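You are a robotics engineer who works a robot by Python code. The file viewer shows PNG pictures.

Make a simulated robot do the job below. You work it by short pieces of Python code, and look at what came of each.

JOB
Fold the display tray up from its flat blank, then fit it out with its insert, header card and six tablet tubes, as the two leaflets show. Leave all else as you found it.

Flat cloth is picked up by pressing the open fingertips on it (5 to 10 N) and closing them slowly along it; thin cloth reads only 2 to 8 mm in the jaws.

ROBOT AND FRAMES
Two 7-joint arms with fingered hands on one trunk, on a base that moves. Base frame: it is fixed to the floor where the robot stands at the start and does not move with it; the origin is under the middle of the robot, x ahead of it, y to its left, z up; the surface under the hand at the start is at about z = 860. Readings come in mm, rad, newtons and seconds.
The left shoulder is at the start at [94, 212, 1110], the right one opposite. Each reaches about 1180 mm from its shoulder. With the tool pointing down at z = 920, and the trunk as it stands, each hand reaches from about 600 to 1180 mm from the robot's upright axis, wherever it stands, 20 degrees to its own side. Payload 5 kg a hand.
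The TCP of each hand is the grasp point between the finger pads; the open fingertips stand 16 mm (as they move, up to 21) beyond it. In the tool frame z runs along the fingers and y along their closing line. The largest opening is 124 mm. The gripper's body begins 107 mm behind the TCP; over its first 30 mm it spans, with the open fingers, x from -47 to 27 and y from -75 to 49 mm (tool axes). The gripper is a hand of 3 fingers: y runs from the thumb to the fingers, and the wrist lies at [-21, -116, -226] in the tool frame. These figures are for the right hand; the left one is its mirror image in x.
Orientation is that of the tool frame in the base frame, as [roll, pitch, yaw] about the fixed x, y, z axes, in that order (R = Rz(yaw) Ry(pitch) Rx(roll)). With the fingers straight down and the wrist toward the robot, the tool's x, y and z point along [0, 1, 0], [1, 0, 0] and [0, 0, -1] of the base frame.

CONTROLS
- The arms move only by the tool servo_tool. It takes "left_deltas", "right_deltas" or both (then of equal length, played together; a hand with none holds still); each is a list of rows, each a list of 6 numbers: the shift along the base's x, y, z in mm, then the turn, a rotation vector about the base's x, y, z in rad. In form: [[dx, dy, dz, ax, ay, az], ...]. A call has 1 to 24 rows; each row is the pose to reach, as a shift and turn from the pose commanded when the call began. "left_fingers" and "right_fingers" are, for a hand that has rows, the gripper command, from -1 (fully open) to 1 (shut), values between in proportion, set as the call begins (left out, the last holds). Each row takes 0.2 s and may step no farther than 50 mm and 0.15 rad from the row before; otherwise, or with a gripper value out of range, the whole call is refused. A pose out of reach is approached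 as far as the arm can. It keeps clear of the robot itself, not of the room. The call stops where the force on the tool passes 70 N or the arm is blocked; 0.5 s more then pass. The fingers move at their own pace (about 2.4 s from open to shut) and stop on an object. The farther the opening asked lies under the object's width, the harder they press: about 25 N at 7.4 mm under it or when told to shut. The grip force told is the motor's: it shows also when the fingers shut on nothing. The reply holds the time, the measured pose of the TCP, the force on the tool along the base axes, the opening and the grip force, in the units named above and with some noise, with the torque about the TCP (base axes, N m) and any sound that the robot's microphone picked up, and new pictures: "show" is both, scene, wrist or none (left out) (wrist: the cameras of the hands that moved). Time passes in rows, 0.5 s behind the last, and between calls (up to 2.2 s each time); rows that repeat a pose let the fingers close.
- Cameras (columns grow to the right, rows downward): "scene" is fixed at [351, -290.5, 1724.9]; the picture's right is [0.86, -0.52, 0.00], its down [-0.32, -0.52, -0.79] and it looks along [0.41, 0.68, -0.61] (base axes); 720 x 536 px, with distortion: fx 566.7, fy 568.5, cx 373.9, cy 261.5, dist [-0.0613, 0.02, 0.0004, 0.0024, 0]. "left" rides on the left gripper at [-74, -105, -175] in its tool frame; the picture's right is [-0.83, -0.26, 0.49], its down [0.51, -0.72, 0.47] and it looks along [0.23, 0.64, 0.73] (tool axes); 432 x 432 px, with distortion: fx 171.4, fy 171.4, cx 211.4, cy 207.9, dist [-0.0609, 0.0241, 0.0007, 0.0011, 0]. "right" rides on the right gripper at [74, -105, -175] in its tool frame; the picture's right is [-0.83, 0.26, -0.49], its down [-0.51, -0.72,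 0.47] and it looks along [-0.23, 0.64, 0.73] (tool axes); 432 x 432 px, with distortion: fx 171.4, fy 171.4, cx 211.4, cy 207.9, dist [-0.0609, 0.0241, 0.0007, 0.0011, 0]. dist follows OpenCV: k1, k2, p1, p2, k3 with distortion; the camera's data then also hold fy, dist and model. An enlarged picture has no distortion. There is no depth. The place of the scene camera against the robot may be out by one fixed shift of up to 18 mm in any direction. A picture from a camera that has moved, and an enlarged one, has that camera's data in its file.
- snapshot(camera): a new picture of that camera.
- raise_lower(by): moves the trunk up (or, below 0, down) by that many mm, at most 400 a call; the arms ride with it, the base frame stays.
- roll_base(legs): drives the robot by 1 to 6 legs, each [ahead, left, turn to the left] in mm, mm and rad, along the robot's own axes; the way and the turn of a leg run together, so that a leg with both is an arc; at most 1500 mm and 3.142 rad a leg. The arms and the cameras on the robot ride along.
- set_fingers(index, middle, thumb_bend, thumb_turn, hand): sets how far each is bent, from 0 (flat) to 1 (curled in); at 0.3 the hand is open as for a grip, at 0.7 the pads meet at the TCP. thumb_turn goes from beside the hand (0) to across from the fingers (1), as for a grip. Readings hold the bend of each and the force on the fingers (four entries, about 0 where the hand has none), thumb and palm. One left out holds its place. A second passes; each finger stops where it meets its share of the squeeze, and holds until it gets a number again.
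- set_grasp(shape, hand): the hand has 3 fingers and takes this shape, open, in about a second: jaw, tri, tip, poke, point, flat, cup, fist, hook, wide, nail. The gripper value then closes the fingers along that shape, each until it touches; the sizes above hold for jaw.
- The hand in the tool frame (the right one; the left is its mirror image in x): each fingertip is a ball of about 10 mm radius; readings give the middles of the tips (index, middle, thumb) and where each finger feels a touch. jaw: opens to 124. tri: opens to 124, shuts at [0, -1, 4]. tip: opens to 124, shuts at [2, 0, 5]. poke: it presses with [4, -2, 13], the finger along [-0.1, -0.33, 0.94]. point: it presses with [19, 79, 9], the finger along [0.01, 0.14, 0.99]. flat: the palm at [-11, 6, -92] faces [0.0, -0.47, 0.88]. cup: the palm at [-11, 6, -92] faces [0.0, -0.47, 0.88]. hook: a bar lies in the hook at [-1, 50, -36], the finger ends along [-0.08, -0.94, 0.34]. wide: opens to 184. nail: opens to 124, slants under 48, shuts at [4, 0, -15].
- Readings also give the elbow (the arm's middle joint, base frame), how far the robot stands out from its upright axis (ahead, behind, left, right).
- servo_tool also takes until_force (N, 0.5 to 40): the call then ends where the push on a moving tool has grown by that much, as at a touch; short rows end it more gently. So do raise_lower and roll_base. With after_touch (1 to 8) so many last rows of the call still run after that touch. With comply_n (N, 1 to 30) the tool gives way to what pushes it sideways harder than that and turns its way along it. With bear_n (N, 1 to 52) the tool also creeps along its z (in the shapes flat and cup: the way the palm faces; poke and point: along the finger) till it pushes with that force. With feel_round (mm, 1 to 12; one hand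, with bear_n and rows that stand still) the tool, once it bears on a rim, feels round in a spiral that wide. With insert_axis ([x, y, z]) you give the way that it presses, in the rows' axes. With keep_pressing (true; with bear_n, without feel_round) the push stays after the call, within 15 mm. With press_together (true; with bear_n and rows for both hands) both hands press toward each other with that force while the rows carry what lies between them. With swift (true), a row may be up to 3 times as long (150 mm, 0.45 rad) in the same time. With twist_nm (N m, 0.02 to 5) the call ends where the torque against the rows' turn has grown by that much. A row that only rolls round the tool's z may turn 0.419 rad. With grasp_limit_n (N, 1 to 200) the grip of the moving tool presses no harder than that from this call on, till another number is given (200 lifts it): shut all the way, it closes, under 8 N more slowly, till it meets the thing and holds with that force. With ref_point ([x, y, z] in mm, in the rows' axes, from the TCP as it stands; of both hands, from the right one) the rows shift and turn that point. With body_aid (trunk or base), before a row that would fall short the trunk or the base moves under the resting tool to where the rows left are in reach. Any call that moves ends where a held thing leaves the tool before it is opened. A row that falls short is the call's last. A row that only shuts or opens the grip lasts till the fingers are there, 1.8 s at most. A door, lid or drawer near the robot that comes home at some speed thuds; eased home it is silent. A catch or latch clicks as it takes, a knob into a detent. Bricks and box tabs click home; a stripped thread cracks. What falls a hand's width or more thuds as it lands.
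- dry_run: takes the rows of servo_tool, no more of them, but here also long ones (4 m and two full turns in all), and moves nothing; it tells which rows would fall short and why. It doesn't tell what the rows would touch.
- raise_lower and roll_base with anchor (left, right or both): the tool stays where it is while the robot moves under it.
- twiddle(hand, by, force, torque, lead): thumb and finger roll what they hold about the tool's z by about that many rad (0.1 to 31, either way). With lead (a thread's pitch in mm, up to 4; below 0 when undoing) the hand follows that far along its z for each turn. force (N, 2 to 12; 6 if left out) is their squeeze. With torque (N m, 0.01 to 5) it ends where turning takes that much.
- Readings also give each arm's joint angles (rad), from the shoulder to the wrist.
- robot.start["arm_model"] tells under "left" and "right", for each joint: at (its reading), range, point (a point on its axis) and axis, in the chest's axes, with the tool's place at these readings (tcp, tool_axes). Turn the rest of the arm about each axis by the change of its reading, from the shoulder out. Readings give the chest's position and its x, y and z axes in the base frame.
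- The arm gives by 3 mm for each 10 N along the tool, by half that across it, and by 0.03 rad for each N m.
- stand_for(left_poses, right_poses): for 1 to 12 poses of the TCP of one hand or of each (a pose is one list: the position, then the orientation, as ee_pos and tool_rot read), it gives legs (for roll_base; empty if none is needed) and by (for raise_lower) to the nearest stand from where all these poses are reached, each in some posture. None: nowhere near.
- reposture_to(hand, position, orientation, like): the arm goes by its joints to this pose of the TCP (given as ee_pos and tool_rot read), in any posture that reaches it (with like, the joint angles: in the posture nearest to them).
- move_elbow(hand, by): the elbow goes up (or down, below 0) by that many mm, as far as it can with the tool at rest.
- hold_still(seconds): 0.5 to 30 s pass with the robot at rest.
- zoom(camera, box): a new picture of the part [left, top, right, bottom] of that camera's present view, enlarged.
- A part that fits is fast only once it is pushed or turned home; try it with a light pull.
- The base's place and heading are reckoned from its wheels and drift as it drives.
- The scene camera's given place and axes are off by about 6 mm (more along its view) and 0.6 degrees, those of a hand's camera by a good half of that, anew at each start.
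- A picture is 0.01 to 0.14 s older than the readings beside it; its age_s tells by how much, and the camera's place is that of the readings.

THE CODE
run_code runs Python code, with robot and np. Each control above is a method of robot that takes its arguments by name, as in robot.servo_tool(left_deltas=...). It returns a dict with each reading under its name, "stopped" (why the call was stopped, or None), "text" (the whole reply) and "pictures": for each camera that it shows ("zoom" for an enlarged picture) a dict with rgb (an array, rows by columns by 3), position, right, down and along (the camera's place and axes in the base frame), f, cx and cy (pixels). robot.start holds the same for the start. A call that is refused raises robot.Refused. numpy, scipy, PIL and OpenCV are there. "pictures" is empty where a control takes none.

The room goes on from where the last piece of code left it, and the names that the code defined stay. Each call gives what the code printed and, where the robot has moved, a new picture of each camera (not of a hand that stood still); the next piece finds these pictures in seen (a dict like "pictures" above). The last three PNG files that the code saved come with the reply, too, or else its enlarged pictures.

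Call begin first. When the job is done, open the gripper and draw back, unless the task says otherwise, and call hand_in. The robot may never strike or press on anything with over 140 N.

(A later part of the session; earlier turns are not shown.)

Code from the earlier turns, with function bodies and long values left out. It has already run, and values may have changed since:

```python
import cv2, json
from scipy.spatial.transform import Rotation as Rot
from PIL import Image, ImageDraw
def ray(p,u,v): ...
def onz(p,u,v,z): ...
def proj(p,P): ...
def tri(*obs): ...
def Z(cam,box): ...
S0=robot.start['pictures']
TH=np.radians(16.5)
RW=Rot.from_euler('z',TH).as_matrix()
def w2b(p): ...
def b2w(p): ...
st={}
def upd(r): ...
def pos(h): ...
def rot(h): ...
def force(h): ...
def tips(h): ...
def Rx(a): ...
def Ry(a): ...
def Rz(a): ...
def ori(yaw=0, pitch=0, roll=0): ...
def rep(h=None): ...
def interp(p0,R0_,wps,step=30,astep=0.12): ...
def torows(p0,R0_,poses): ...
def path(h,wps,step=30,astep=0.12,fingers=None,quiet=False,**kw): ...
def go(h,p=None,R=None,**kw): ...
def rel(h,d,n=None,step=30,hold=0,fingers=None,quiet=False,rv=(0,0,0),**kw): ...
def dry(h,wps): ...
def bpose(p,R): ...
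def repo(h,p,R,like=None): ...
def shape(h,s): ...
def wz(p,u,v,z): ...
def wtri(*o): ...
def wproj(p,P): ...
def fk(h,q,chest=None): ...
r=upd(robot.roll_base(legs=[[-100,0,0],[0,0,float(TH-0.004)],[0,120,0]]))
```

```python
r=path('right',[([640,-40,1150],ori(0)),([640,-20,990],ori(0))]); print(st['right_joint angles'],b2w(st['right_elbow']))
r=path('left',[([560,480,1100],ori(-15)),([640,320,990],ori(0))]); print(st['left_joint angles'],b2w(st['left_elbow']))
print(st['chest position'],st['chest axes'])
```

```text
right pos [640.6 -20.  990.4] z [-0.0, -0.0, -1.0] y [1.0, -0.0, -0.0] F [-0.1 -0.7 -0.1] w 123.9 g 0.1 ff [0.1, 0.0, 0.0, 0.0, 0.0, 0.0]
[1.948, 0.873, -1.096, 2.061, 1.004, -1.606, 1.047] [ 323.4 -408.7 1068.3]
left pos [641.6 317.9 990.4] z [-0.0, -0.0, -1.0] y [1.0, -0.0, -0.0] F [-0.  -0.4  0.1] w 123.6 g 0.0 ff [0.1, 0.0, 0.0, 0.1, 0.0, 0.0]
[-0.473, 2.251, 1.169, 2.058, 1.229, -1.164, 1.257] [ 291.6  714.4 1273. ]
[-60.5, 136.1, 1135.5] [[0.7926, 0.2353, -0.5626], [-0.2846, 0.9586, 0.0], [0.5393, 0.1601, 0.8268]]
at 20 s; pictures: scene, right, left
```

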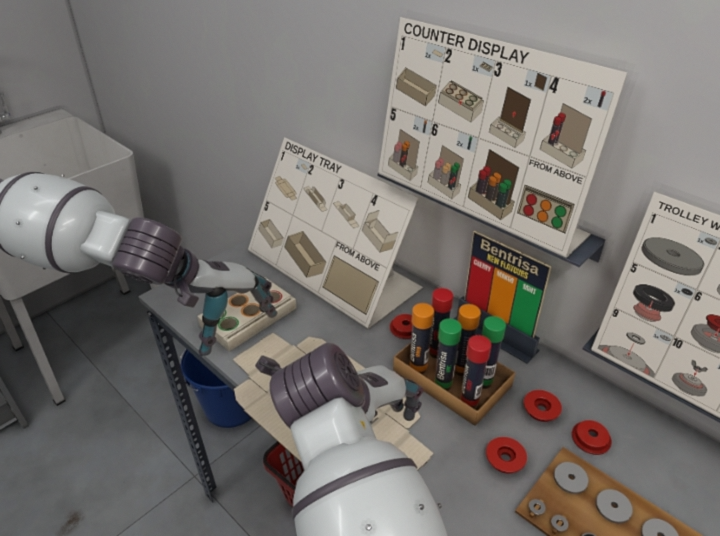

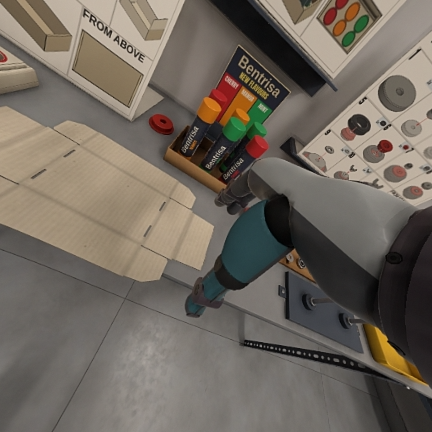

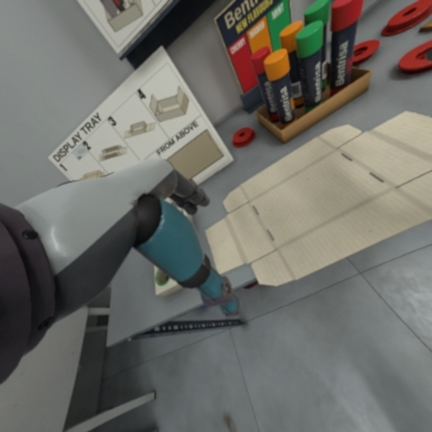

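```python
lib2=r'''
def rect(p,z,xr,yr,s=2.0,grid=20,lab=True):
    # top view: up = +X, left = +Y
    H=int((xr[1]-xr[0])*s);W=int((yr[1]-yr[0])*s)
    X=xr[1]-(np.arange(H)+.5)/s;Y=yr[1]-(np.arange(W)+.5)/s
    XX,YY=np.meshgrid(X,Y,indexing='ij')
    P=np.stack([XX,YY,np.full_like(XX,z)],-1).reshape(-1,3)
    uv=fproj(p,P).reshape(H,W,2).astype(np.float32)
    im=cv2.remap(np.ascontiguousarray(p['rgb']),uv[...,0],uv[...,1],cv2.INTER_CUBIC)
    if grid:
        ov=im.copy()
        for x in np.arange(np.ceil(xr[0]/grid)*grid,xr[1],grid):
            r=int(round((xr[1]-x)*s-.5));cv2.line(ov,(0,r),(W,r),(0,255,255),1)
        for y in np.arange(np.ceil(yr[0]/grid)*grid,yr[1],grid):
            c=int(round((yr[1]-y)*s-.5));cv2.line(ov,(c,0),(c,H),(0,255,255),1)
        im=cv2.addWeighted(im,.72,ov,.28,0)
        if lab:
            for x in np.arange(np.ceil(xr[0]/grid)*grid,xr[1],grid):
                cv2.putText(im,'%d'%x,(2,int((xr[1]-x)*s)+4),0,.38,(255,255,0),1,cv2.LINE_AA)
            for y in np.arange(np.ceil(yr[0]/grid)*grid,yr[1],grid):
                cv2.putText(im,'%d'%y,(int((yr[1]-y)*s)-11,H-4),0,.38,(255,255,0),1,cv2.LINE_AA)
    return im
def fproj(p,Pw):
    P=w2b(np.atleast_2d(Pw))-np.array(p['position'])
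    zc=P@np.array(p['along']);zc=np.where(zc>1,zc,1e-3)
    x=P@np.array(p['right'])/zc;y=P@np.array(p['down'])/zc
    if p.get('dist') is not None:
        k1,k2,p1,p2,k3=p['dist'];r2=np.minimum(x*x+y*y,50);f=1+k1*r2+k2*r2*r2+k3*r2**3
        x,y=x*f+2*p1*x*y+p2*(r2+2*x*x),y*f+p1*(r2+2*y*y)+2*p2*x*y
    return np.stack([p['f']*x+p['cx'],p.get('fy',p['f'])*y+p['cy']],1)
def save(im,n): Image.fromarray(np.asarray(im).astype(np.uint8)).save(n+'.png')
def snap(cam):
    r=robot.snapshot(camera=cam); return r['pictures'][cam]
CAMP={}
def campose(cam):
    if cam=='scene': return S0['scene']
    sg=1 if cam=='right' else -1
    R=RW@rot(cam); p=dict(S0[cam]); R0b=Rot.from_euler('xyz',robot.start[cam+'_tool_rot']).as_matrix()
    for k in('right','down','along'): p[k]=R@R0b.T@np.array(S0[cam][k])
    p['position']=w2b(pos(cam))+R@np.array([74.*sg,-105,-175]); return p
def ZW(cam,P,rad):
    # zoom on a work-frame point with radius rad mm
    p=campose(cam);uv=fproj(p,P)[0];d=np.linalg.norm(w2b(P)-p['position']);h=max(rad/d*p['f'],10)
    Hh,Ww=p['rgb'].shape[:2];hx=h*Ww/Hh
    return Z(cam,[max(0,uv[0]-hx),max(0,uv[1]-h),min(Ww,uv[0]+hx),min(Hh,uv[1]+h)])
'''
open('lib2.py','w').write(lib2); exec(lib2)
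zl=Z('left',[200,100,432,300]); zr=Z('right',[0,95,225,295])
xr,yr=(560,840),(-100,400)
save(rect(zl,862,xr,yr),'a');save(rect(zr,862,xr,yr),'b');save(rect(S0['scene'],862,xr,yr),'c')
```

```text
at 20 s; pictures: a.png, b.png, c.png
```

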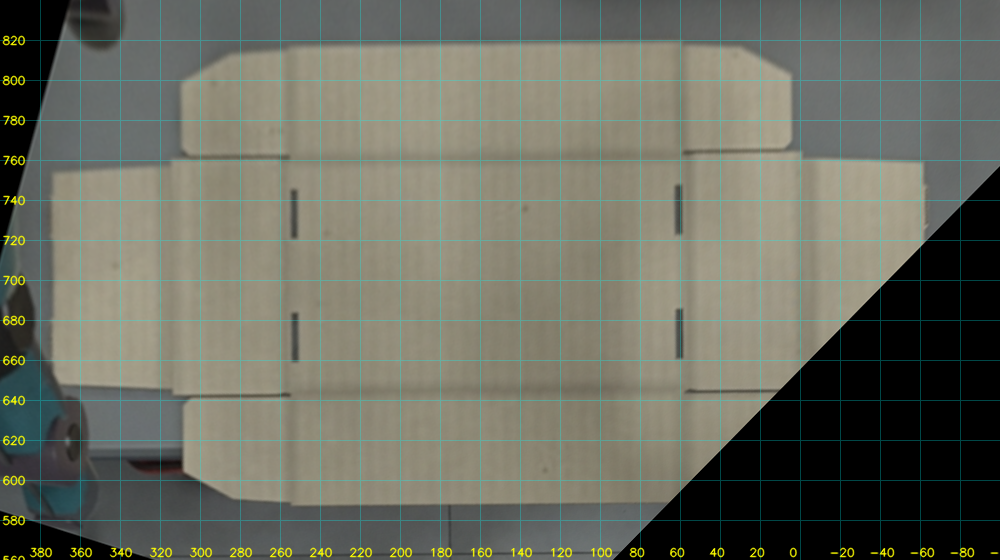

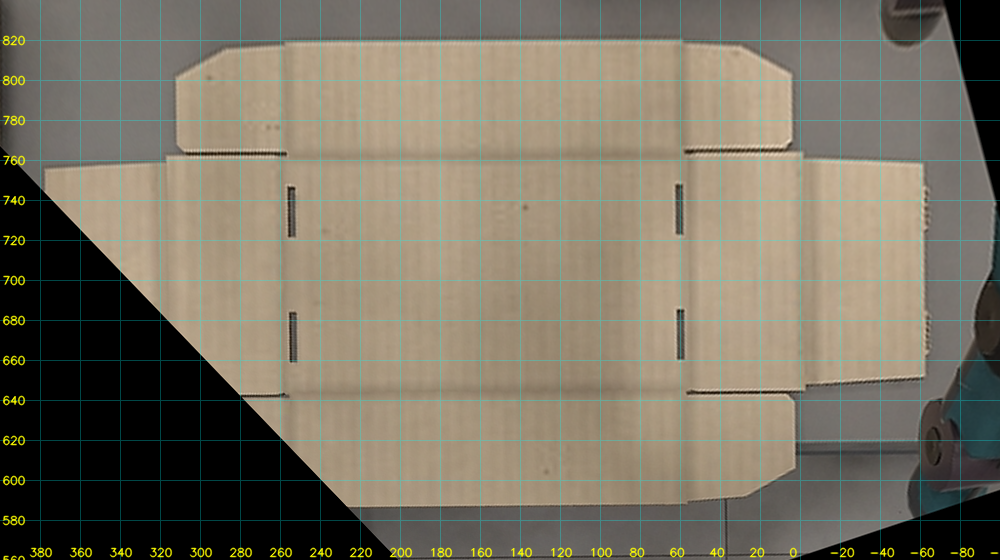

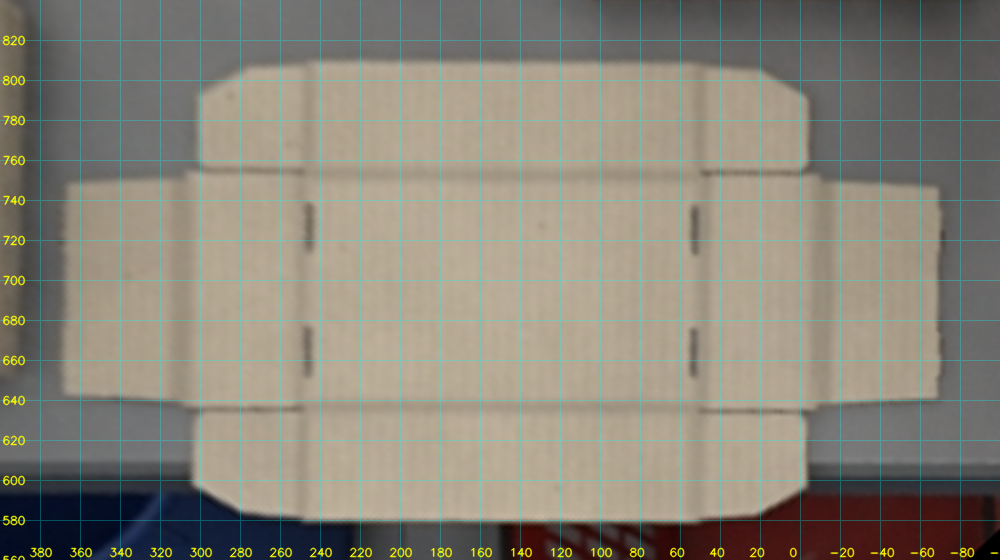

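```python
go('right',[620,-200,1000],ori(0),quiet=True)
go('left',[620,250,1060],ori(30),quiet=True)
ims=[]
def hv(lbl):
    z=ZW('scene',pos('left')+np.array([-25,-15,45]),105)
    im=np.array(z['rgb']).copy(); cv2.putText(im,lbl,(10,30),0,1,(255,255,0),2); ims.append(cv2.resize(im,(480,360),interpolation=cv2.INTER_AREA))
    print(lbl,st['left_bend'],st['left_fingertips'],st['left_gripper_width'])
for s in ['poke','point','flat','hook']:
    shape('left',s); hv(s)
shape('left','nail'); hv('nail open')
for g in (0.0,0.3,0.6,1.0):
    rel('left',[0,0,0],n=6,fingers=g,quiet=True); hv('nail %.1f'%g)
save(np.vstack([np.hstack(ims[i*3:i*3+3]) for i in range(3)]),'a')
```

```text
poke [0.62, 0.9, 0.0, 0.09] [[-3.0, 13.3, 6.9], [13.2, -3.9, -49.4], [-51.9, 44.4, -37.6]] 0.0
point [0.27, 0.96, 1.0, 0.68] [[-18.2, 79.0, 0.0], [14.2, -10.5, -63.4], [-23.5, 40.2, -33.7]] 0.0
flat [0.0, 0.02, 0.33, 0.2] [[-16.1, 116.6, -28.1], [14.9, 127.2, -19.3], [-53.0, 69.3, -58.0]] 0.0
hook [0.58, 0.5, 0.75, 0.15] [[-11.5, 43.0, -18.6], [14.8, 47.2, -11.1], [-59.3, 62.3, -53.8]] 39.9
nail open [0.31, 0.91, 0.32, 0.93] [[-0.9, 70.6, 3.0], [14.3, -4.1, -51.2], [-9.3, -63.9, 4.7]] 112.3
nail 0.0 [0.53, 0.93, 0.45, 1.0] [[-1.3, 40.8, -2.9], [12.9, -3.5, -56.2], [-1.3, -41.6, -5.6]] 61.6
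nail 0.3 [0.66, 0.93, 0.47, 1.0] [[-3.0, 32.3, -16.0], [13.0, -4.0, -56.3], [-2.2, -33.4, -16.8]] 44.5
nail 0.6 [0.72, 0.93, 0.5, 1.0] [[-5.0, 21.4, -14.3], [13.0, -4.0, -56.3], [-3.0, -23.0, -17.1]] 23.9
nail 1.0 [0.76, 1.0, 0.54, 1.0] [[-7.5, 4.3, -15.6], [13.0, -4.3, -68.6], [-3.7, -9.0, -16.5]] 0.3
at 39 s; pictures: scene, right, left, a.png
```

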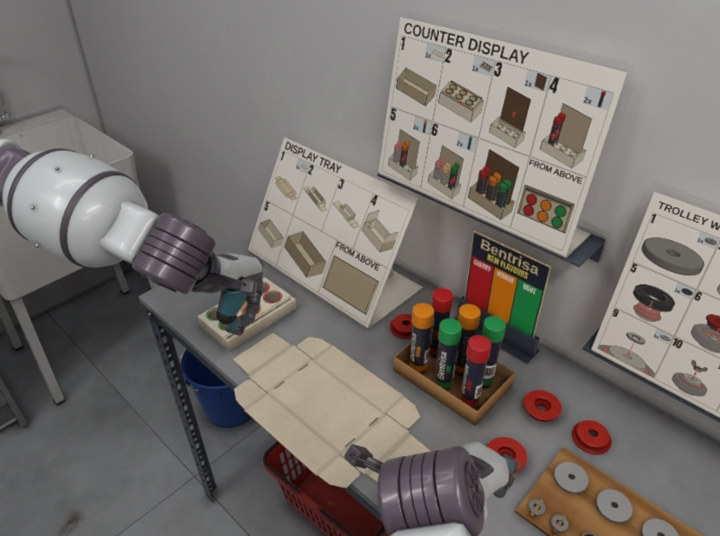

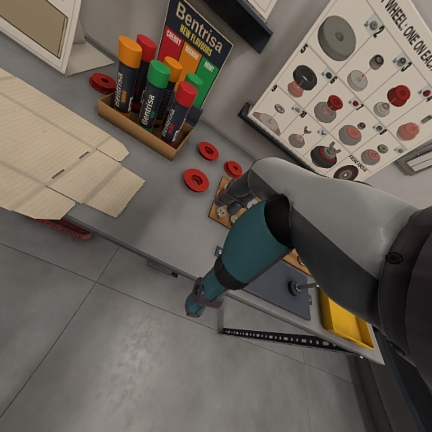

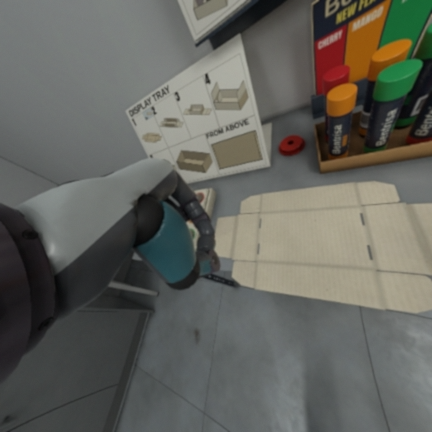

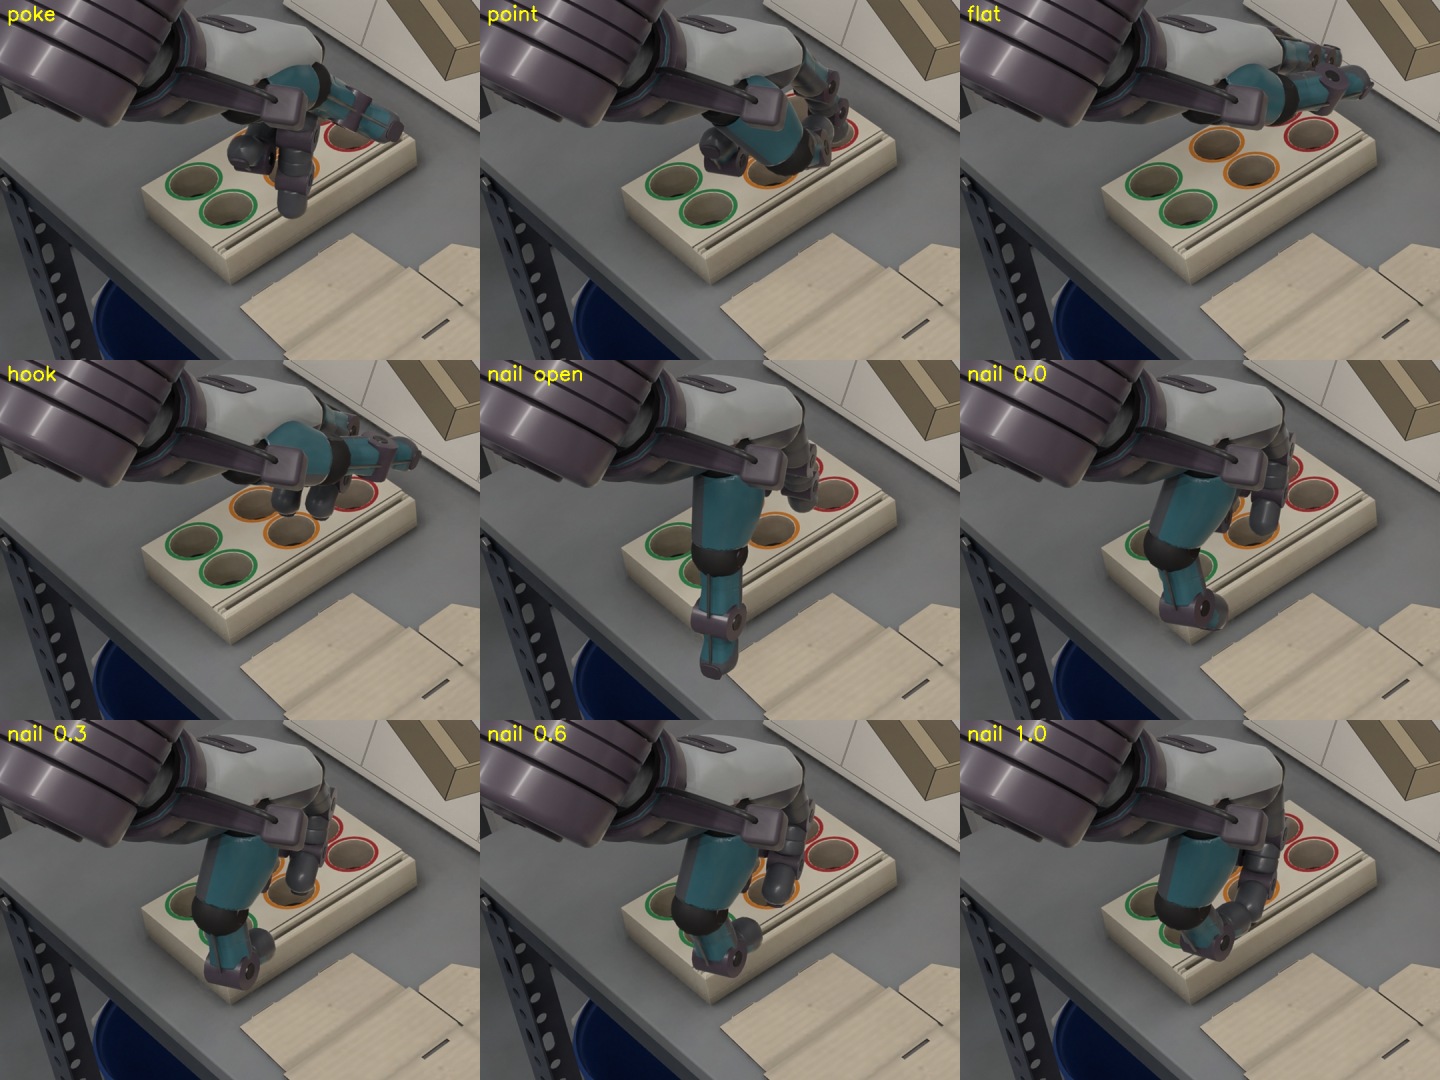

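```python
lib3=r'''
def rectp(p,O,A,B,ar,br,s=2.0,grid=20):
    # plane O + a*A + b*B ; a to the right, b downward
    W=int((ar[1]-ar[0])*s);H=int((br[1]-br[0])*s)
    a=ar[0]+(np.arange(W)+.5)/s;b=br[0]+(np.arange(H)+.5)/s
    bb,aa=np.meshgrid(b,a,indexing='ij')
    P=np.array(O,float)+aa[...,None]*np.array(A,float)+bb[...,None]*np.array(B,float)
    uv=fproj(p,P.reshape(-1,3)).reshape(H,W,2).astype(np.float32)
    im=cv2.remap(np.ascontiguousarray(p['rgb']),uv[...,0],uv[...,1],cv2.INTER_CUBIC)
    if grid:
        ov=im.copy()
        xs=np.arange(np.ceil(ar[0]/grid)*grid,ar[1],grid);ys=np.arange(np.ceil(br[0]/grid)*grid,br[1],grid)
        for x in xs: c=int(round((x-ar[0])*s-.5));cv2.line(ov,(c,0),(c,H),(0,255,255),1)
        for y in ys: r=int(round((y-br[0])*s-.5));cv2.line(ov,(0,r),(W,r),(0,255,255),1)
        im=cv2.addWeighted(im,.72,ov,.28,0)
        for x in xs: cv2.putText(im,'%d'%x,(int((x-ar[0])*s)-11,H-4),0,.36,(255,255,0),1,cv2.LINE_AA)
        for y in ys: cv2.putText(im,'%d'%y,(2,int((y-br[0])*s)+4),0,.36,(255,255,0),1,cv2.LINE_AA)
    return im
SOFF=np.array([9.,8,0])
def scfix(p):
    q=dict(p);q['position']=np.array(p['position'])+w2b(SOFF);return q
'''
open('lib3.py','w').write(lib3); exec(lib3)
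P=np.array([600,200,1100.]); cam=b2w(S0['scene']['position'])
x=(P-cam);x/=np.linalg.norm(x); y=np.cross(x,[0,0,1]);y/=np.linalg.norm(y); z=np.cross(x,y)
Rside=np.stack([x,y,z],1); print(np.round(Rside,2))
print(dry('left',[(P,Rside)]))
go('left',P,Rside)
ims=[]
def hv(lbl):
    R=rot('left');O=pos('left')
    z=scfix(ZW('scene',O+R@np.array([0,0,-70]),130))
    im=rectp(z,O,R[:,1],R[:,2],(-110,140),(-170,30),s=2.2)
    for t in st['left_fingertips']: cv2.circle(im,(int((t[1]+110)*2.2),int((t[2]+170)*2.2)),22,(255,0,0),1)
    cv2.putText(im,lbl,(300,30),0,1,(255,255,0),2); ims.append(im)
    print(lbl,st['left_bend'],st['left_fingertips'],st['left_gripper_width'])
hv('nail 1')
rel('left',[0,0,0],n=6,fingers=0.3,quiet=True); hv('nail .3')
for s in ['poke','point','flat','jaw']:
    shape('left',s); hv(s)
for g in (0.3,1.0):
    rel('left',[0,0,0],n=6,fingers=g,quiet=True); hv('jaw %.1f'%g)
shape('left','tip'); rel('left',[0,0,0],n=8,fingers=1,quiet=True); hv('tip shut')
save(np.vstack([np.hstack(ims[i*3:i*3+3]) for i in range(3)]),'a')
```

```text
[[ 0.4  0.9 -0.3]
 [ 0.6 -0.5 -0.6]
 [-0.7  0.  -0.7]]
every row is in reach
left fingertips at the last pose, as now bent (base frame): [[524.0, 368.0, 1116.0], [529.0, 420.0, 1141.0], [513.0, 375.0, 1113.0]]
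left pos [ 601.4  201.1 1098.9] z [-0.35, -0.59, -0.73] y [0.86, -0.51, 0.0] F [ 0.4 -0.2 -0.2] w 0.3 g 24.9 ff [0.0, 0.0, 0.0, 0.0, 0.0, 0.0]
nail 1 [0.76, 1.0, 0.54, 1.0] [[-7.5, 4.3, -15.6], [12.6, -2.9, -70.9], [-3.7, -9.0, -16.5]] 0.3
nail .3 [0.66, 0.93, 0.47, 1.0] [[-2.8, 31.2, -14.0], [13.2, -4.0, -56.5], [-3.1, -33.2, -16.5]] 43.0
poke [0.68, 0.9, 1.0, 0.94] [[-2.6, 7.3, 6.1], [12.7, -3.3, -51.0], [-14.3, 1.1, -46.0]] 0.2
point [0.26, 0.98, 0.99, 0.64] [[-19.0, 80.2, -2.4], [13.6, -9.0, -66.9], [-23.9, 42.3, -34.3]] 0.2
flat [0.03, 0.05, 0.33, 0.11] [[-15.8, 115.2, -26.3], [15.6, 122.7, -15.1], [-52.9, 69.3, -59.8]] 118.9
jaw [0.3, 0.28, 0.32, 0.88] [[-8.4, 72.4, 3.7], [15.7, 76.1, 5.5], [-11.0, -63.9, 5.1]] 117.9
jaw 0.3 [0.56, 0.56, 0.56, 1.0] [[-8.8, 31.2, 5.4], [16.3, 31.9, 5.9], [0.0, -31.6, 2.3]] 43.1
jaw 1.0 [0.71, 0.71, 0.73, 1.0] [[-7.8, 2.9, 4.0], [14.4, 4.4, 4.6], [4.2, -2.6, 1.3]] 0.0
tip shut [0.7, 1.0, 0.7, 1.0] [[-4.0, 3.9, 5.5], [13.2, -3.6, -70.0], [1.1, -7.9, 2.9]] 0.1
at 63 s; pictures: scene, left, a.png
```

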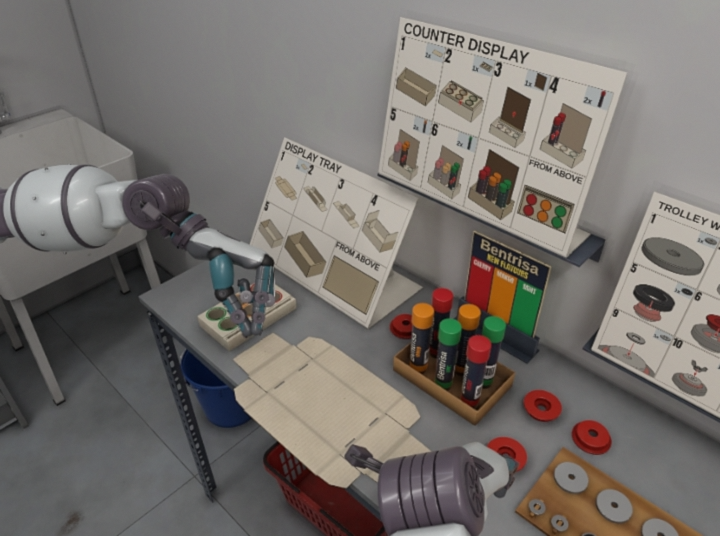

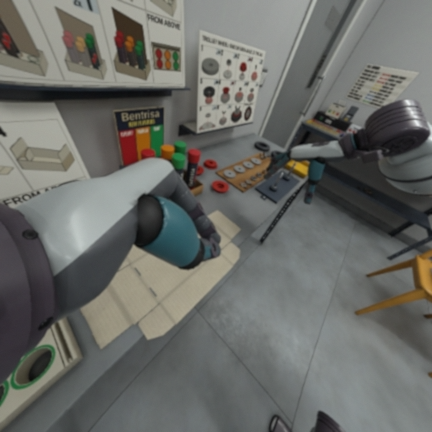

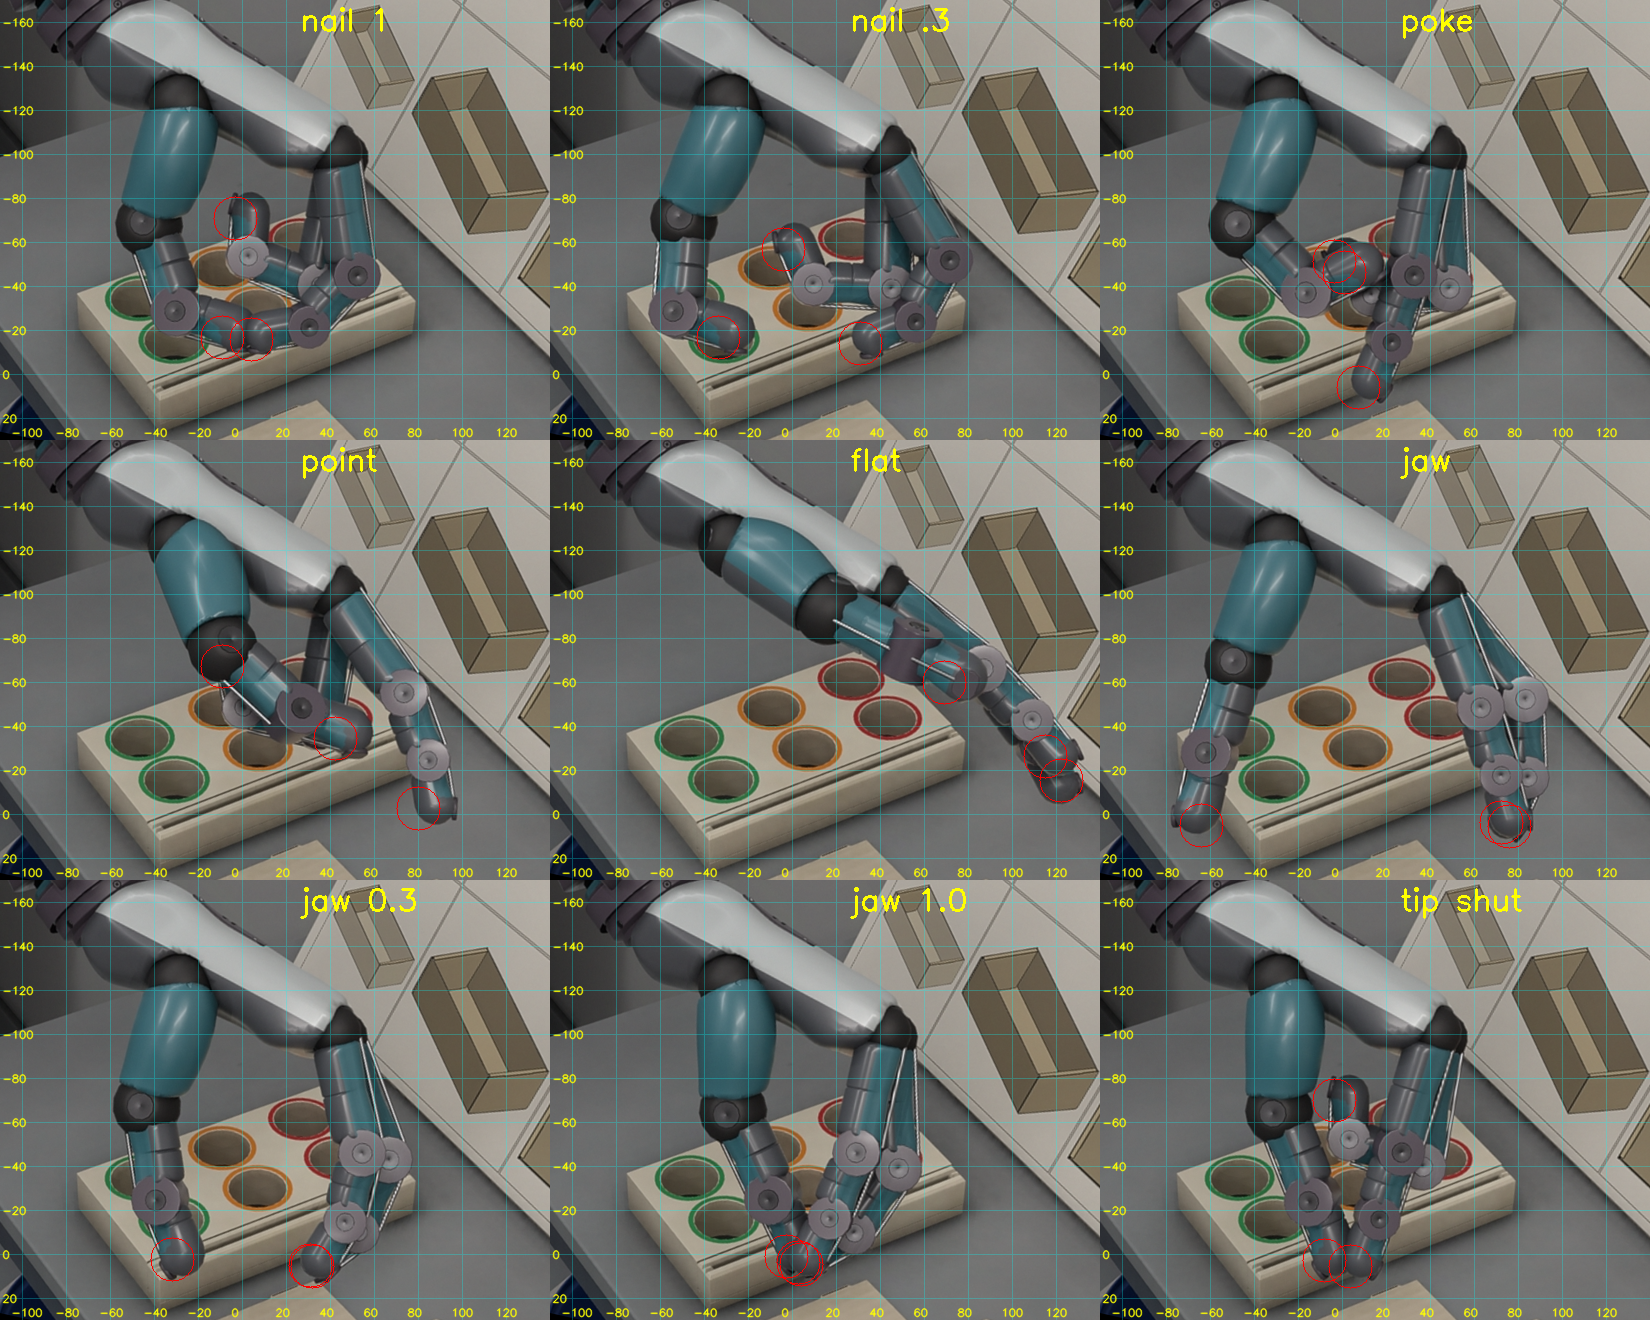

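```python
def tcp_for(h,i,P,R): return np.array(P,float)-R@np.array(st[h+'_fingertips'][i])
go('left',[640,260,1050],ori(-50),quiet=True)
shape('left','jaw'); shape('left','poke'); upd(robot.hold_still(seconds=1.0))
print(st['left_bend'],st['left_fingertips'])
RL=ori(-70)
p=tcp_for('left',0,[720,200,900],RL)
print(dry('left',[(p+[0,0,50],RL),(p,RL)]))
path('left',[(p+[0,0,50],RL),(p,RL)])
print(st['left_joint angles'],b2w(st['left_elbow']),tips('left'))
```

```text
[0.71, 0.93, 1.0, 1.0] [[-3.5, 1.0, 4.2], [13.6, -3.6, -56.4], [-8.2, -3.6, -50.1]]
every row is in reach
left fingertips at the last pose, as now bent (base frame): [[634.0, 396.0, 900.0], [645.0, 410.0, 961.0], [628.0, 397.0, 954.0]]
left pos [723.5 201.8 903.5] z [0.0, 0.0, -1.0] y [0.34, -0.94, -0.0] F [-0.9 -0.1  0. ] w 0.1 g 0.1 ff [0.1, 0.0, 0.1, 0.0, 0.1, 0.0]
[-0.885, 2.47, 1.463, 1.55, 1.895, -0.918, -0.442] [ 394.2  635.1 1152.4] [[720.6 199.7 899.3]
 [735.  209.8 959.9]
 [714.6 202.3 953.6]]
at 70 s; pictures: scene, left
```

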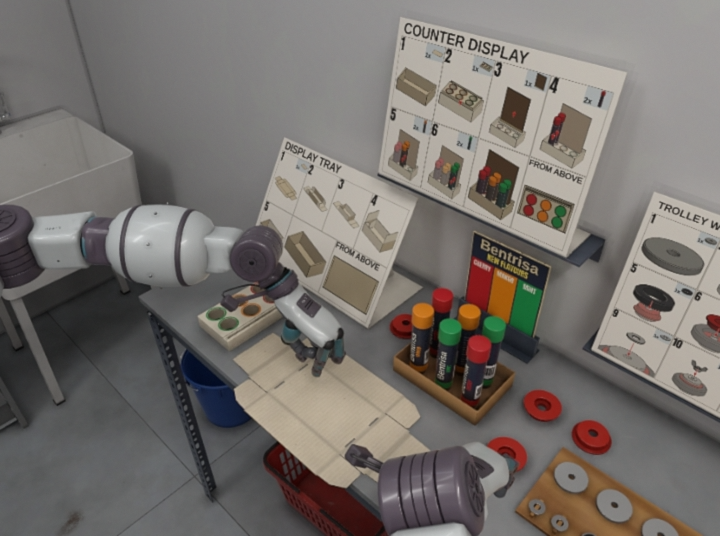

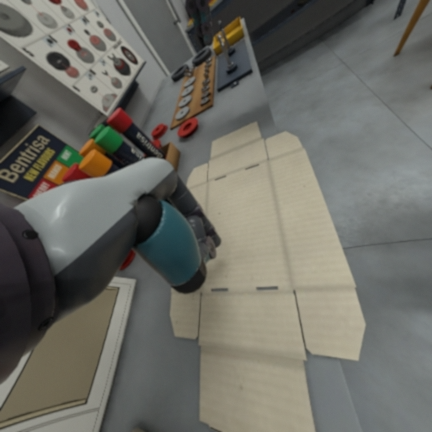

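```python
go('right',[520,-120,990],ori(25,25),quiet=True)
shape('right','flat'); upd(robot.hold_still(seconds=1.0)); print(st['right_bend'],st['right_fingertips'])
RR=ori(20,25)
p=tcp_for('right',1,[545,135,900],RR)
print(dry('right',[(p,RR),(p+[0,0,-60],RR),(p+[55,0,-60],RR),(p+[100,0,0],RR),(p+[140,0,0],RR)]))
go('right',p,RR); print(st['right_joint angles'],b2w(st['right_elbow']),tips('right'))
rel('left',[-5,-15,-15],quiet=True)
r=rel('left',[0,0,-24],n=12,until_force=3); print(tips('left')); print(r['text'])
```

```text
[0.03, 0.0, 0.32, 0.0] [[16.2, 113.1, -22.8], [-14.8, 131.1, -24.5], [51.3, 69.5, -58.4]]
right hand would fall short: row 1, 2, 3, 4 (row 1: joint 4 at its end (1 is at the shoulder); short by 249.0 mm and 0.07 rad; another posture of the arm reaches the last pose; with body_aid the robot looks for a place from which the rows are in reach)
right fingertips at the last pose, as now bent (base frame): [[587.0, 341.0, 890.0], [618.0, 325.0, 899.0], [523.0, 337.0, 904.0]]
right pos [504.7 -81.8 961.5] z [0.39, 0.18, -0.91] y [0.82, 0.37, 0.42] F [-0.7 -0.4 -0.2] w 0.0 g 0.1 ff [0.1, 0.0, 0.1, 0.1, 0.0, 0.0]
[1.649, 1.497, -1.049, 2.512, 0.771, -0.757, 0.918] [  62.3 -540.7 1105.1] [[ 582.5  -28.9 1030.2]
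 [ 609.5  -50.7 1039.3]
 [ 518.   -18.6 1043.6]]
left pos [719.6 186.  877.3] z [0.0, 0.0, -1.0] y [0.34, -0.94, -0.0] F [-0.3 -0.5  0.7] w 0.1 g 0.0 ff [0.2, 0.0, 0.1, 0.0, 0.1, 0.0]
STOPPED: stopped in row 8 (left hand): the force on the tool changed by as much as was asked; the commanded pose now lies on the row's line, as far along as the tool got
[[716.6 183.9 873.1]
 [731.1 194.  933.7]
 [710.6 186.5 927.4]]
time: 78.5
left_ee_pos: [637.1, 382.7, 877.3]
left_tool_rot: [-3.14, -0.001, 0.64]
left_ft_force: [-0.1, -0.6, 0.7]
left_ft_torque: [-0.02, 0.01, 0.02]
left_gripper_width: 0.1
left_grasp_force: 0.0
left_shape: poke
left_bend: [0.71, 0.93, 1.0, 1.0]
left_finger forces: [0.2, 0.0, 0.1, 0.0, 0.1, 0.0]
left_fingertips: [[-3.5, 1.0, 4.2], [13.6, -3.6, -56.4], [-8.2, -3.6, -50.1]]
left_joint angles: [-0.904, 2.487, 1.436, 1.562, 1.869, -0.871, -0.417]
left_elbow: [201.5, 711.5, 1144.3]
right_ee_pos: [507.2, 64.9, 961.7]
right_tool_rot: [2.702, -0.001, 2.285]
right_ft_force: [0.2, -0.7, 0.4]
right_ft_torque: [0.01, -0.01, 0.0]
right_gripper_width: 0.0
right_grasp_force: 0.1
right_shape: flat
right_bend: [0.01, 0.0, 0.7, 0.0]
right_finger forces: [0.0, 0.1, 0.0, 0.2, 0.0, 0.1]
right_fingertips: [[15.3, 114.7, -24.4], [-14.8, 131.1, -24.5], [51.0, 69.1, -58.3]]
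right_joint angles: [1.649, 1.499, -1.049, 2.51, 0.775, -0.756, 0.916]
right_elbow: [213.3, -500.7, 1105.1]
left joints allow a turn about the tool's z of: [0.349, -1.222]
trunk travel left (down, up): [-311.0, 252.0]
robot x, y, heading: [-131.4, 116.2, 0.282]
stands out: [862.0, 292.0, 561.0, 768.0]
chest position: [-59.1, 136.7, 1132.7]
chest axes: [[0.7907, 0.2348, -0.5653], [-0.2847, 0.9586, 0.0], [0.542, 0.1609, 0.8249]]
stopped in row 8 (left hand): the force on the tool changed by as much as was asked; the commanded pose now lies on the row's line, as far along as the tool got
at 79 s; pictures: scene, right, left
```

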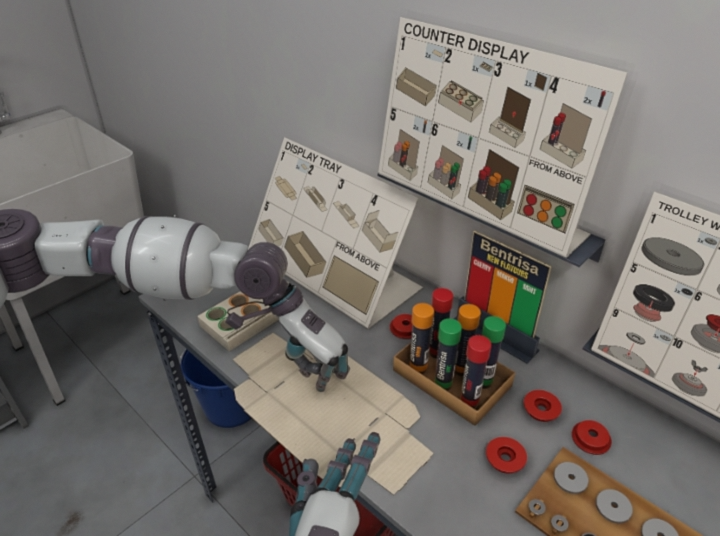

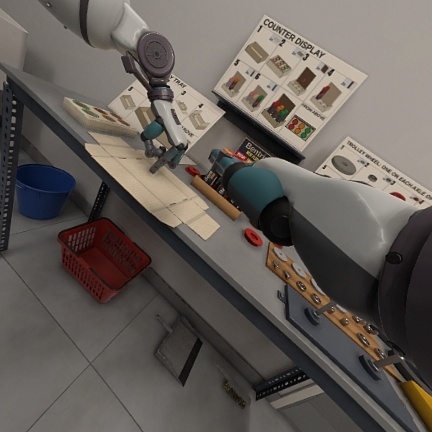

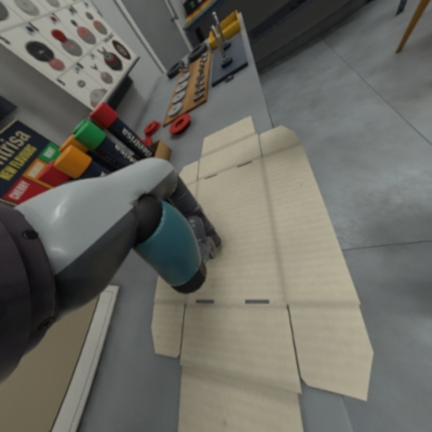

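```python
_path=path
def path(h,wps,check=True,**kw):
    if check:
        t=dry(h,wps[:24] if len(wps)<=24 else wps[::int(np.ceil(len(wps)/23))]+[wps[-1]])
        if 'every row is in reach' not in t:
            print('NOT MOVED:',t); raise RuntimeError('out of reach')
    return _path(h,wps,**kw)
rel('left',[0,0,50])
r=upd(robot.raise_lower(by=150,anchor='both')); rep()
print(b2w(st['chest position']),b2w(st['chest axes']),st['trunk travel left (down, up)'])
for h in('left','right'): print(st[h+'_joint angles'],fk(h,st[h+'_joint angles'])[2])
for yaw in (20,40,60):
    RR=ori(yaw,25); p=tcp_for('right',1,[545,135,900],RR)
    print(yaw,dry('right',[(p,RR),(p+[0,0,-60],RR),(p+[55,0,-60],RR),(p+[100,0,0],RR),(p+[140,0,0],RR)]))
```

```text
left pos [718.4 186.7 927.4] z [0.0, 0.0, -1.0] y [0.34, -0.94, -0.0] F [ 0.6 -0.1 -0.8] w 0.1 g 0.1 ff [0.1, 0.0, 0.1, 0.0, 0.0, 0.1]
left pos [719.3 185.8 925.9] z [0.0, 0.0, -1.0] y [0.34, -0.94, -0.0] F [0.4 0.2 0.2] w 0.1 g 0.0 ff [0.0, 0.0, 0.1, 0.1, 0.0, 0.0]
right pos [505.7 -81.1 960.6] z [0.39, 0.18, -0.9] y [0.82, 0.37, 0.43] F [-0.6 -0.   0.2] w 0.0 g 0.1 ff [0.0, 0.1, 0.0, 0.0, 0.1, 0.1]
[ -47.1  149.5 1276.9] [[ 0.9  0.  -0.4]
 [-0.   1.   0. ]
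 [ 0.4  0.   0.9]] [-461.0, 102.0]
[-1.162, 2.552, 1.351, 1.433, 1.911, -0.756, -0.548] [[ -29.   277.4 1268.6]
 [ -29.   361.2 1268.6]
 [  90.2  441.1 1266.3]
 [ 387.8  598.4 1252.6]
 [ 506.2  519.4 1220.8]
 [ 700.7  301.3 1152.1]
 [ 712.2  270.3 1108.2]]
[1.3, 1.4, -1.253, 2.377, 0.265, -0.614, 1.147] [[ -28.8   21.5 1268.6]
 [ -28.7  -62.2 1268.6]
 [ -10.  -203.6 1252.9]
 [  66.8 -527.8 1203.3]
 [ 170.2 -431.7 1166.7]
 [ 332.6 -184.6 1114.9]
 [ 376.8 -164.4 1089.2]]
20 every row is in reach
right fingertips at the last pose, as now bent (base frame): [[587.0, 339.0, 893.0], [618.0, 324.0, 900.0], [522.0, 335.0, 905.0]]
40 every row is in reach
right fingertips at the last pose, as now bent (base frame): [[583.0, 327.0, 893.0], [618.0, 324.0, 900.0], [524.0, 301.0, 905.0]]
60 every row is in reach
right fingertips at the last pose, as now bent (base frame): [[584.0, 315.0, 893.0], [618.0, 324.0, 900.0], [538.0, 271.0, 905.0]]
at 82 s; pictures: scene, left
```

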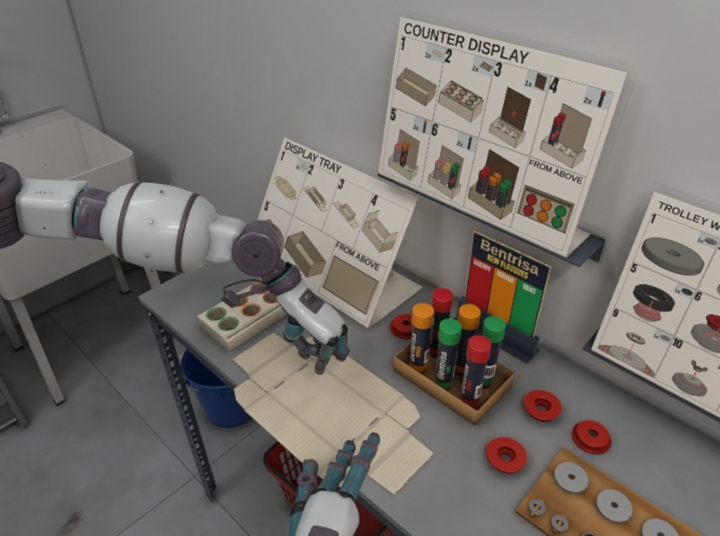

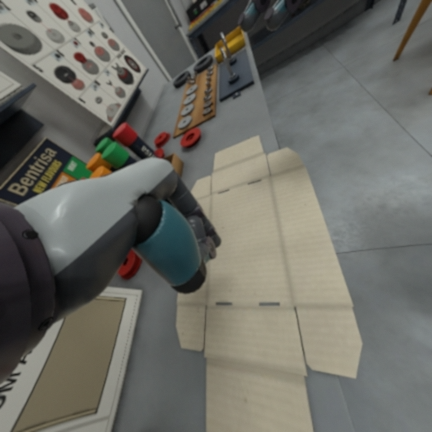

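```python
go('left',[560,420,1100],ori(-40))
print(st['left_joint angles'],b2w(st['left_elbow']))
q=np.array(st['left_joint angles']); like=[q[0]+np.pi,np.pi-q[1],q[2]-np.pi,*q[3:]]
print(like)
try:
    repo('left',[560,420,1100],ori(-40),like=like)
except robot.Refused as e: print('refused',e)
print(st['left_joint angles'],b2w(st['left_elbow']))
```

```text
left pos [ 557.3  422.1 1101. ] z [0.0, 0.0, -1.0] y [0.77, -0.64, 0.0] F [-0.4 -0.2 -0.4] w 0.1 g 0.1 ff [0.0, 0.1, 0.0, 0.0, 0.0, 0.0]
[-0.52, 1.941, 0.976, 2.054, 1.686, -0.822, 0.11] [ 145.2  797.5 1366.5]
[np.float64(2.621592653589793), np.float64(1.200592653589793), np.float64(-2.165592653589793), np.float64(2.054), np.float64(1.686), np.float64(-0.822), np.float64(0.11)]
left pos [ 559.6  418.5 1098.3] z [-0.0, -0.0, -1.0] y [0.77, -0.64, -0.0] F [-0.6 -0.6  0.8] w 0.1 g 0.1 ff [0.0, 0.0, 0.0, 0.1, 0.0, 0.0]
[2.517, 1.211, -2.059, 2.051, 1.653, -0.852, 0.124] [ 147.8  797.2 1354.7]
at 97 s; pictures: scene, left
```

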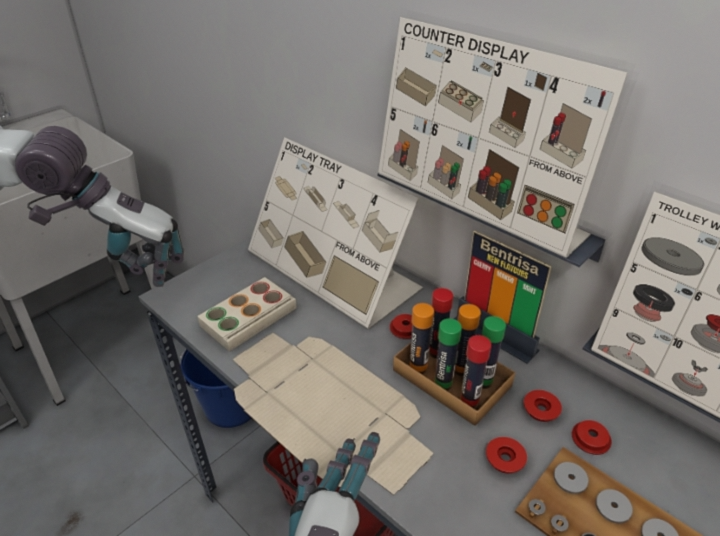

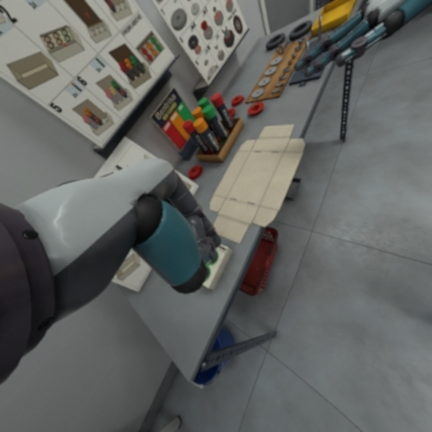

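```python
upd(robot.move_elbow(hand='left',by=-180)); print(st['left_joint angles'],b2w(st['left_elbow']))
RL=ori(-70)
p=tcp_for('left',0,[712,185,882],RL)
path('left',[(p+[0,0,70],RL),(p,RL)])
print(st['left_joint angles'],b2w(st['left_elbow']))
RR=ori(35,25); p=tcp_for('right',1,[560,140,900],RR)
path('right',[(p+[0,0,50],RR),(p,RR),(p+[0,0,-62],RR)]); print(tips('right'),st['right_joint angles'])
r=rel('left',[0,0,-14],n=10,until_force=3); print(tips('left'))
r=rel('left',[0,0,0],n=8,bear_n=8,keep_pressing=True); print(tips('left'))
z=ZW('right',[620,150,862],110)
```

```text
[1.435, 1.138, -0.759, 2.053, 1.426, -1.29, 0.11] [ 173.3  783.6 1171.4]
left pos [715.4 188.9 887.8] z [0.0, -0.0, -1.0] y [0.34, -0.94, 0.0] F [-0.2 -0.5  0.1] w 0.1 g 0.1 ff [0.1, 0.1, 0.1, 0.0, 0.1, 0.1]
[1.424, 0.508, -0.976, 1.419, 1.356, -1.185, -0.55] [ 341.7  567.2 1053.3]
right pos [462.9  90.8 760.2] z [0.35, 0.24, -0.91] y [0.74, 0.52, 0.42] F [-0.  -0.7  0.3] w 0.0 g 0.1 ff [0.0, 0.0, 0.0, 0.0, 0.0, 0.0]
[[529.1 157.3 832.3]
 [560.4 140.6 837.8]
 [464.9 154.2 842.3]] [1.014, 0.967, -1.361, 2.175, -0.23, -0.653, 1.216]
left pos [715.1 188.1 876.5] z [0.0, -0.0, -1.0] y [0.34, -0.94, 0.0] F [-0.3 -0.4 -0.8] w 0.1 g 0.0 ff [0.0, 0.0, 0.0, 0.1, 0.0, 0.0]
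STOPPED: stopped in row 10 (left hand): the force on the tool changed by as much as was asked; the commanded pose now lies on the row's line, as far along as the tool got
[[710.3 185.4 872.4]
 [726.5 196.2 932.9]
 [704.9 190.6 925.7]]
left pos [714.3 189.7 876.9] z [0.0, -0.01, -1.0] y [0.34, -0.94, 0.01] F [-1.1  0.1  8.5] w 0.1 g 0.0 ff [8.4, 0.0, 0.0, 0.0, 0.0, 0.0]
[[711.8 185.2 872.9]
 [725.7 198.2 933.3]
 [705.7 191.8 926.9]]
at 112 s; pictures: scene, right, left, 112_zoom.png
```

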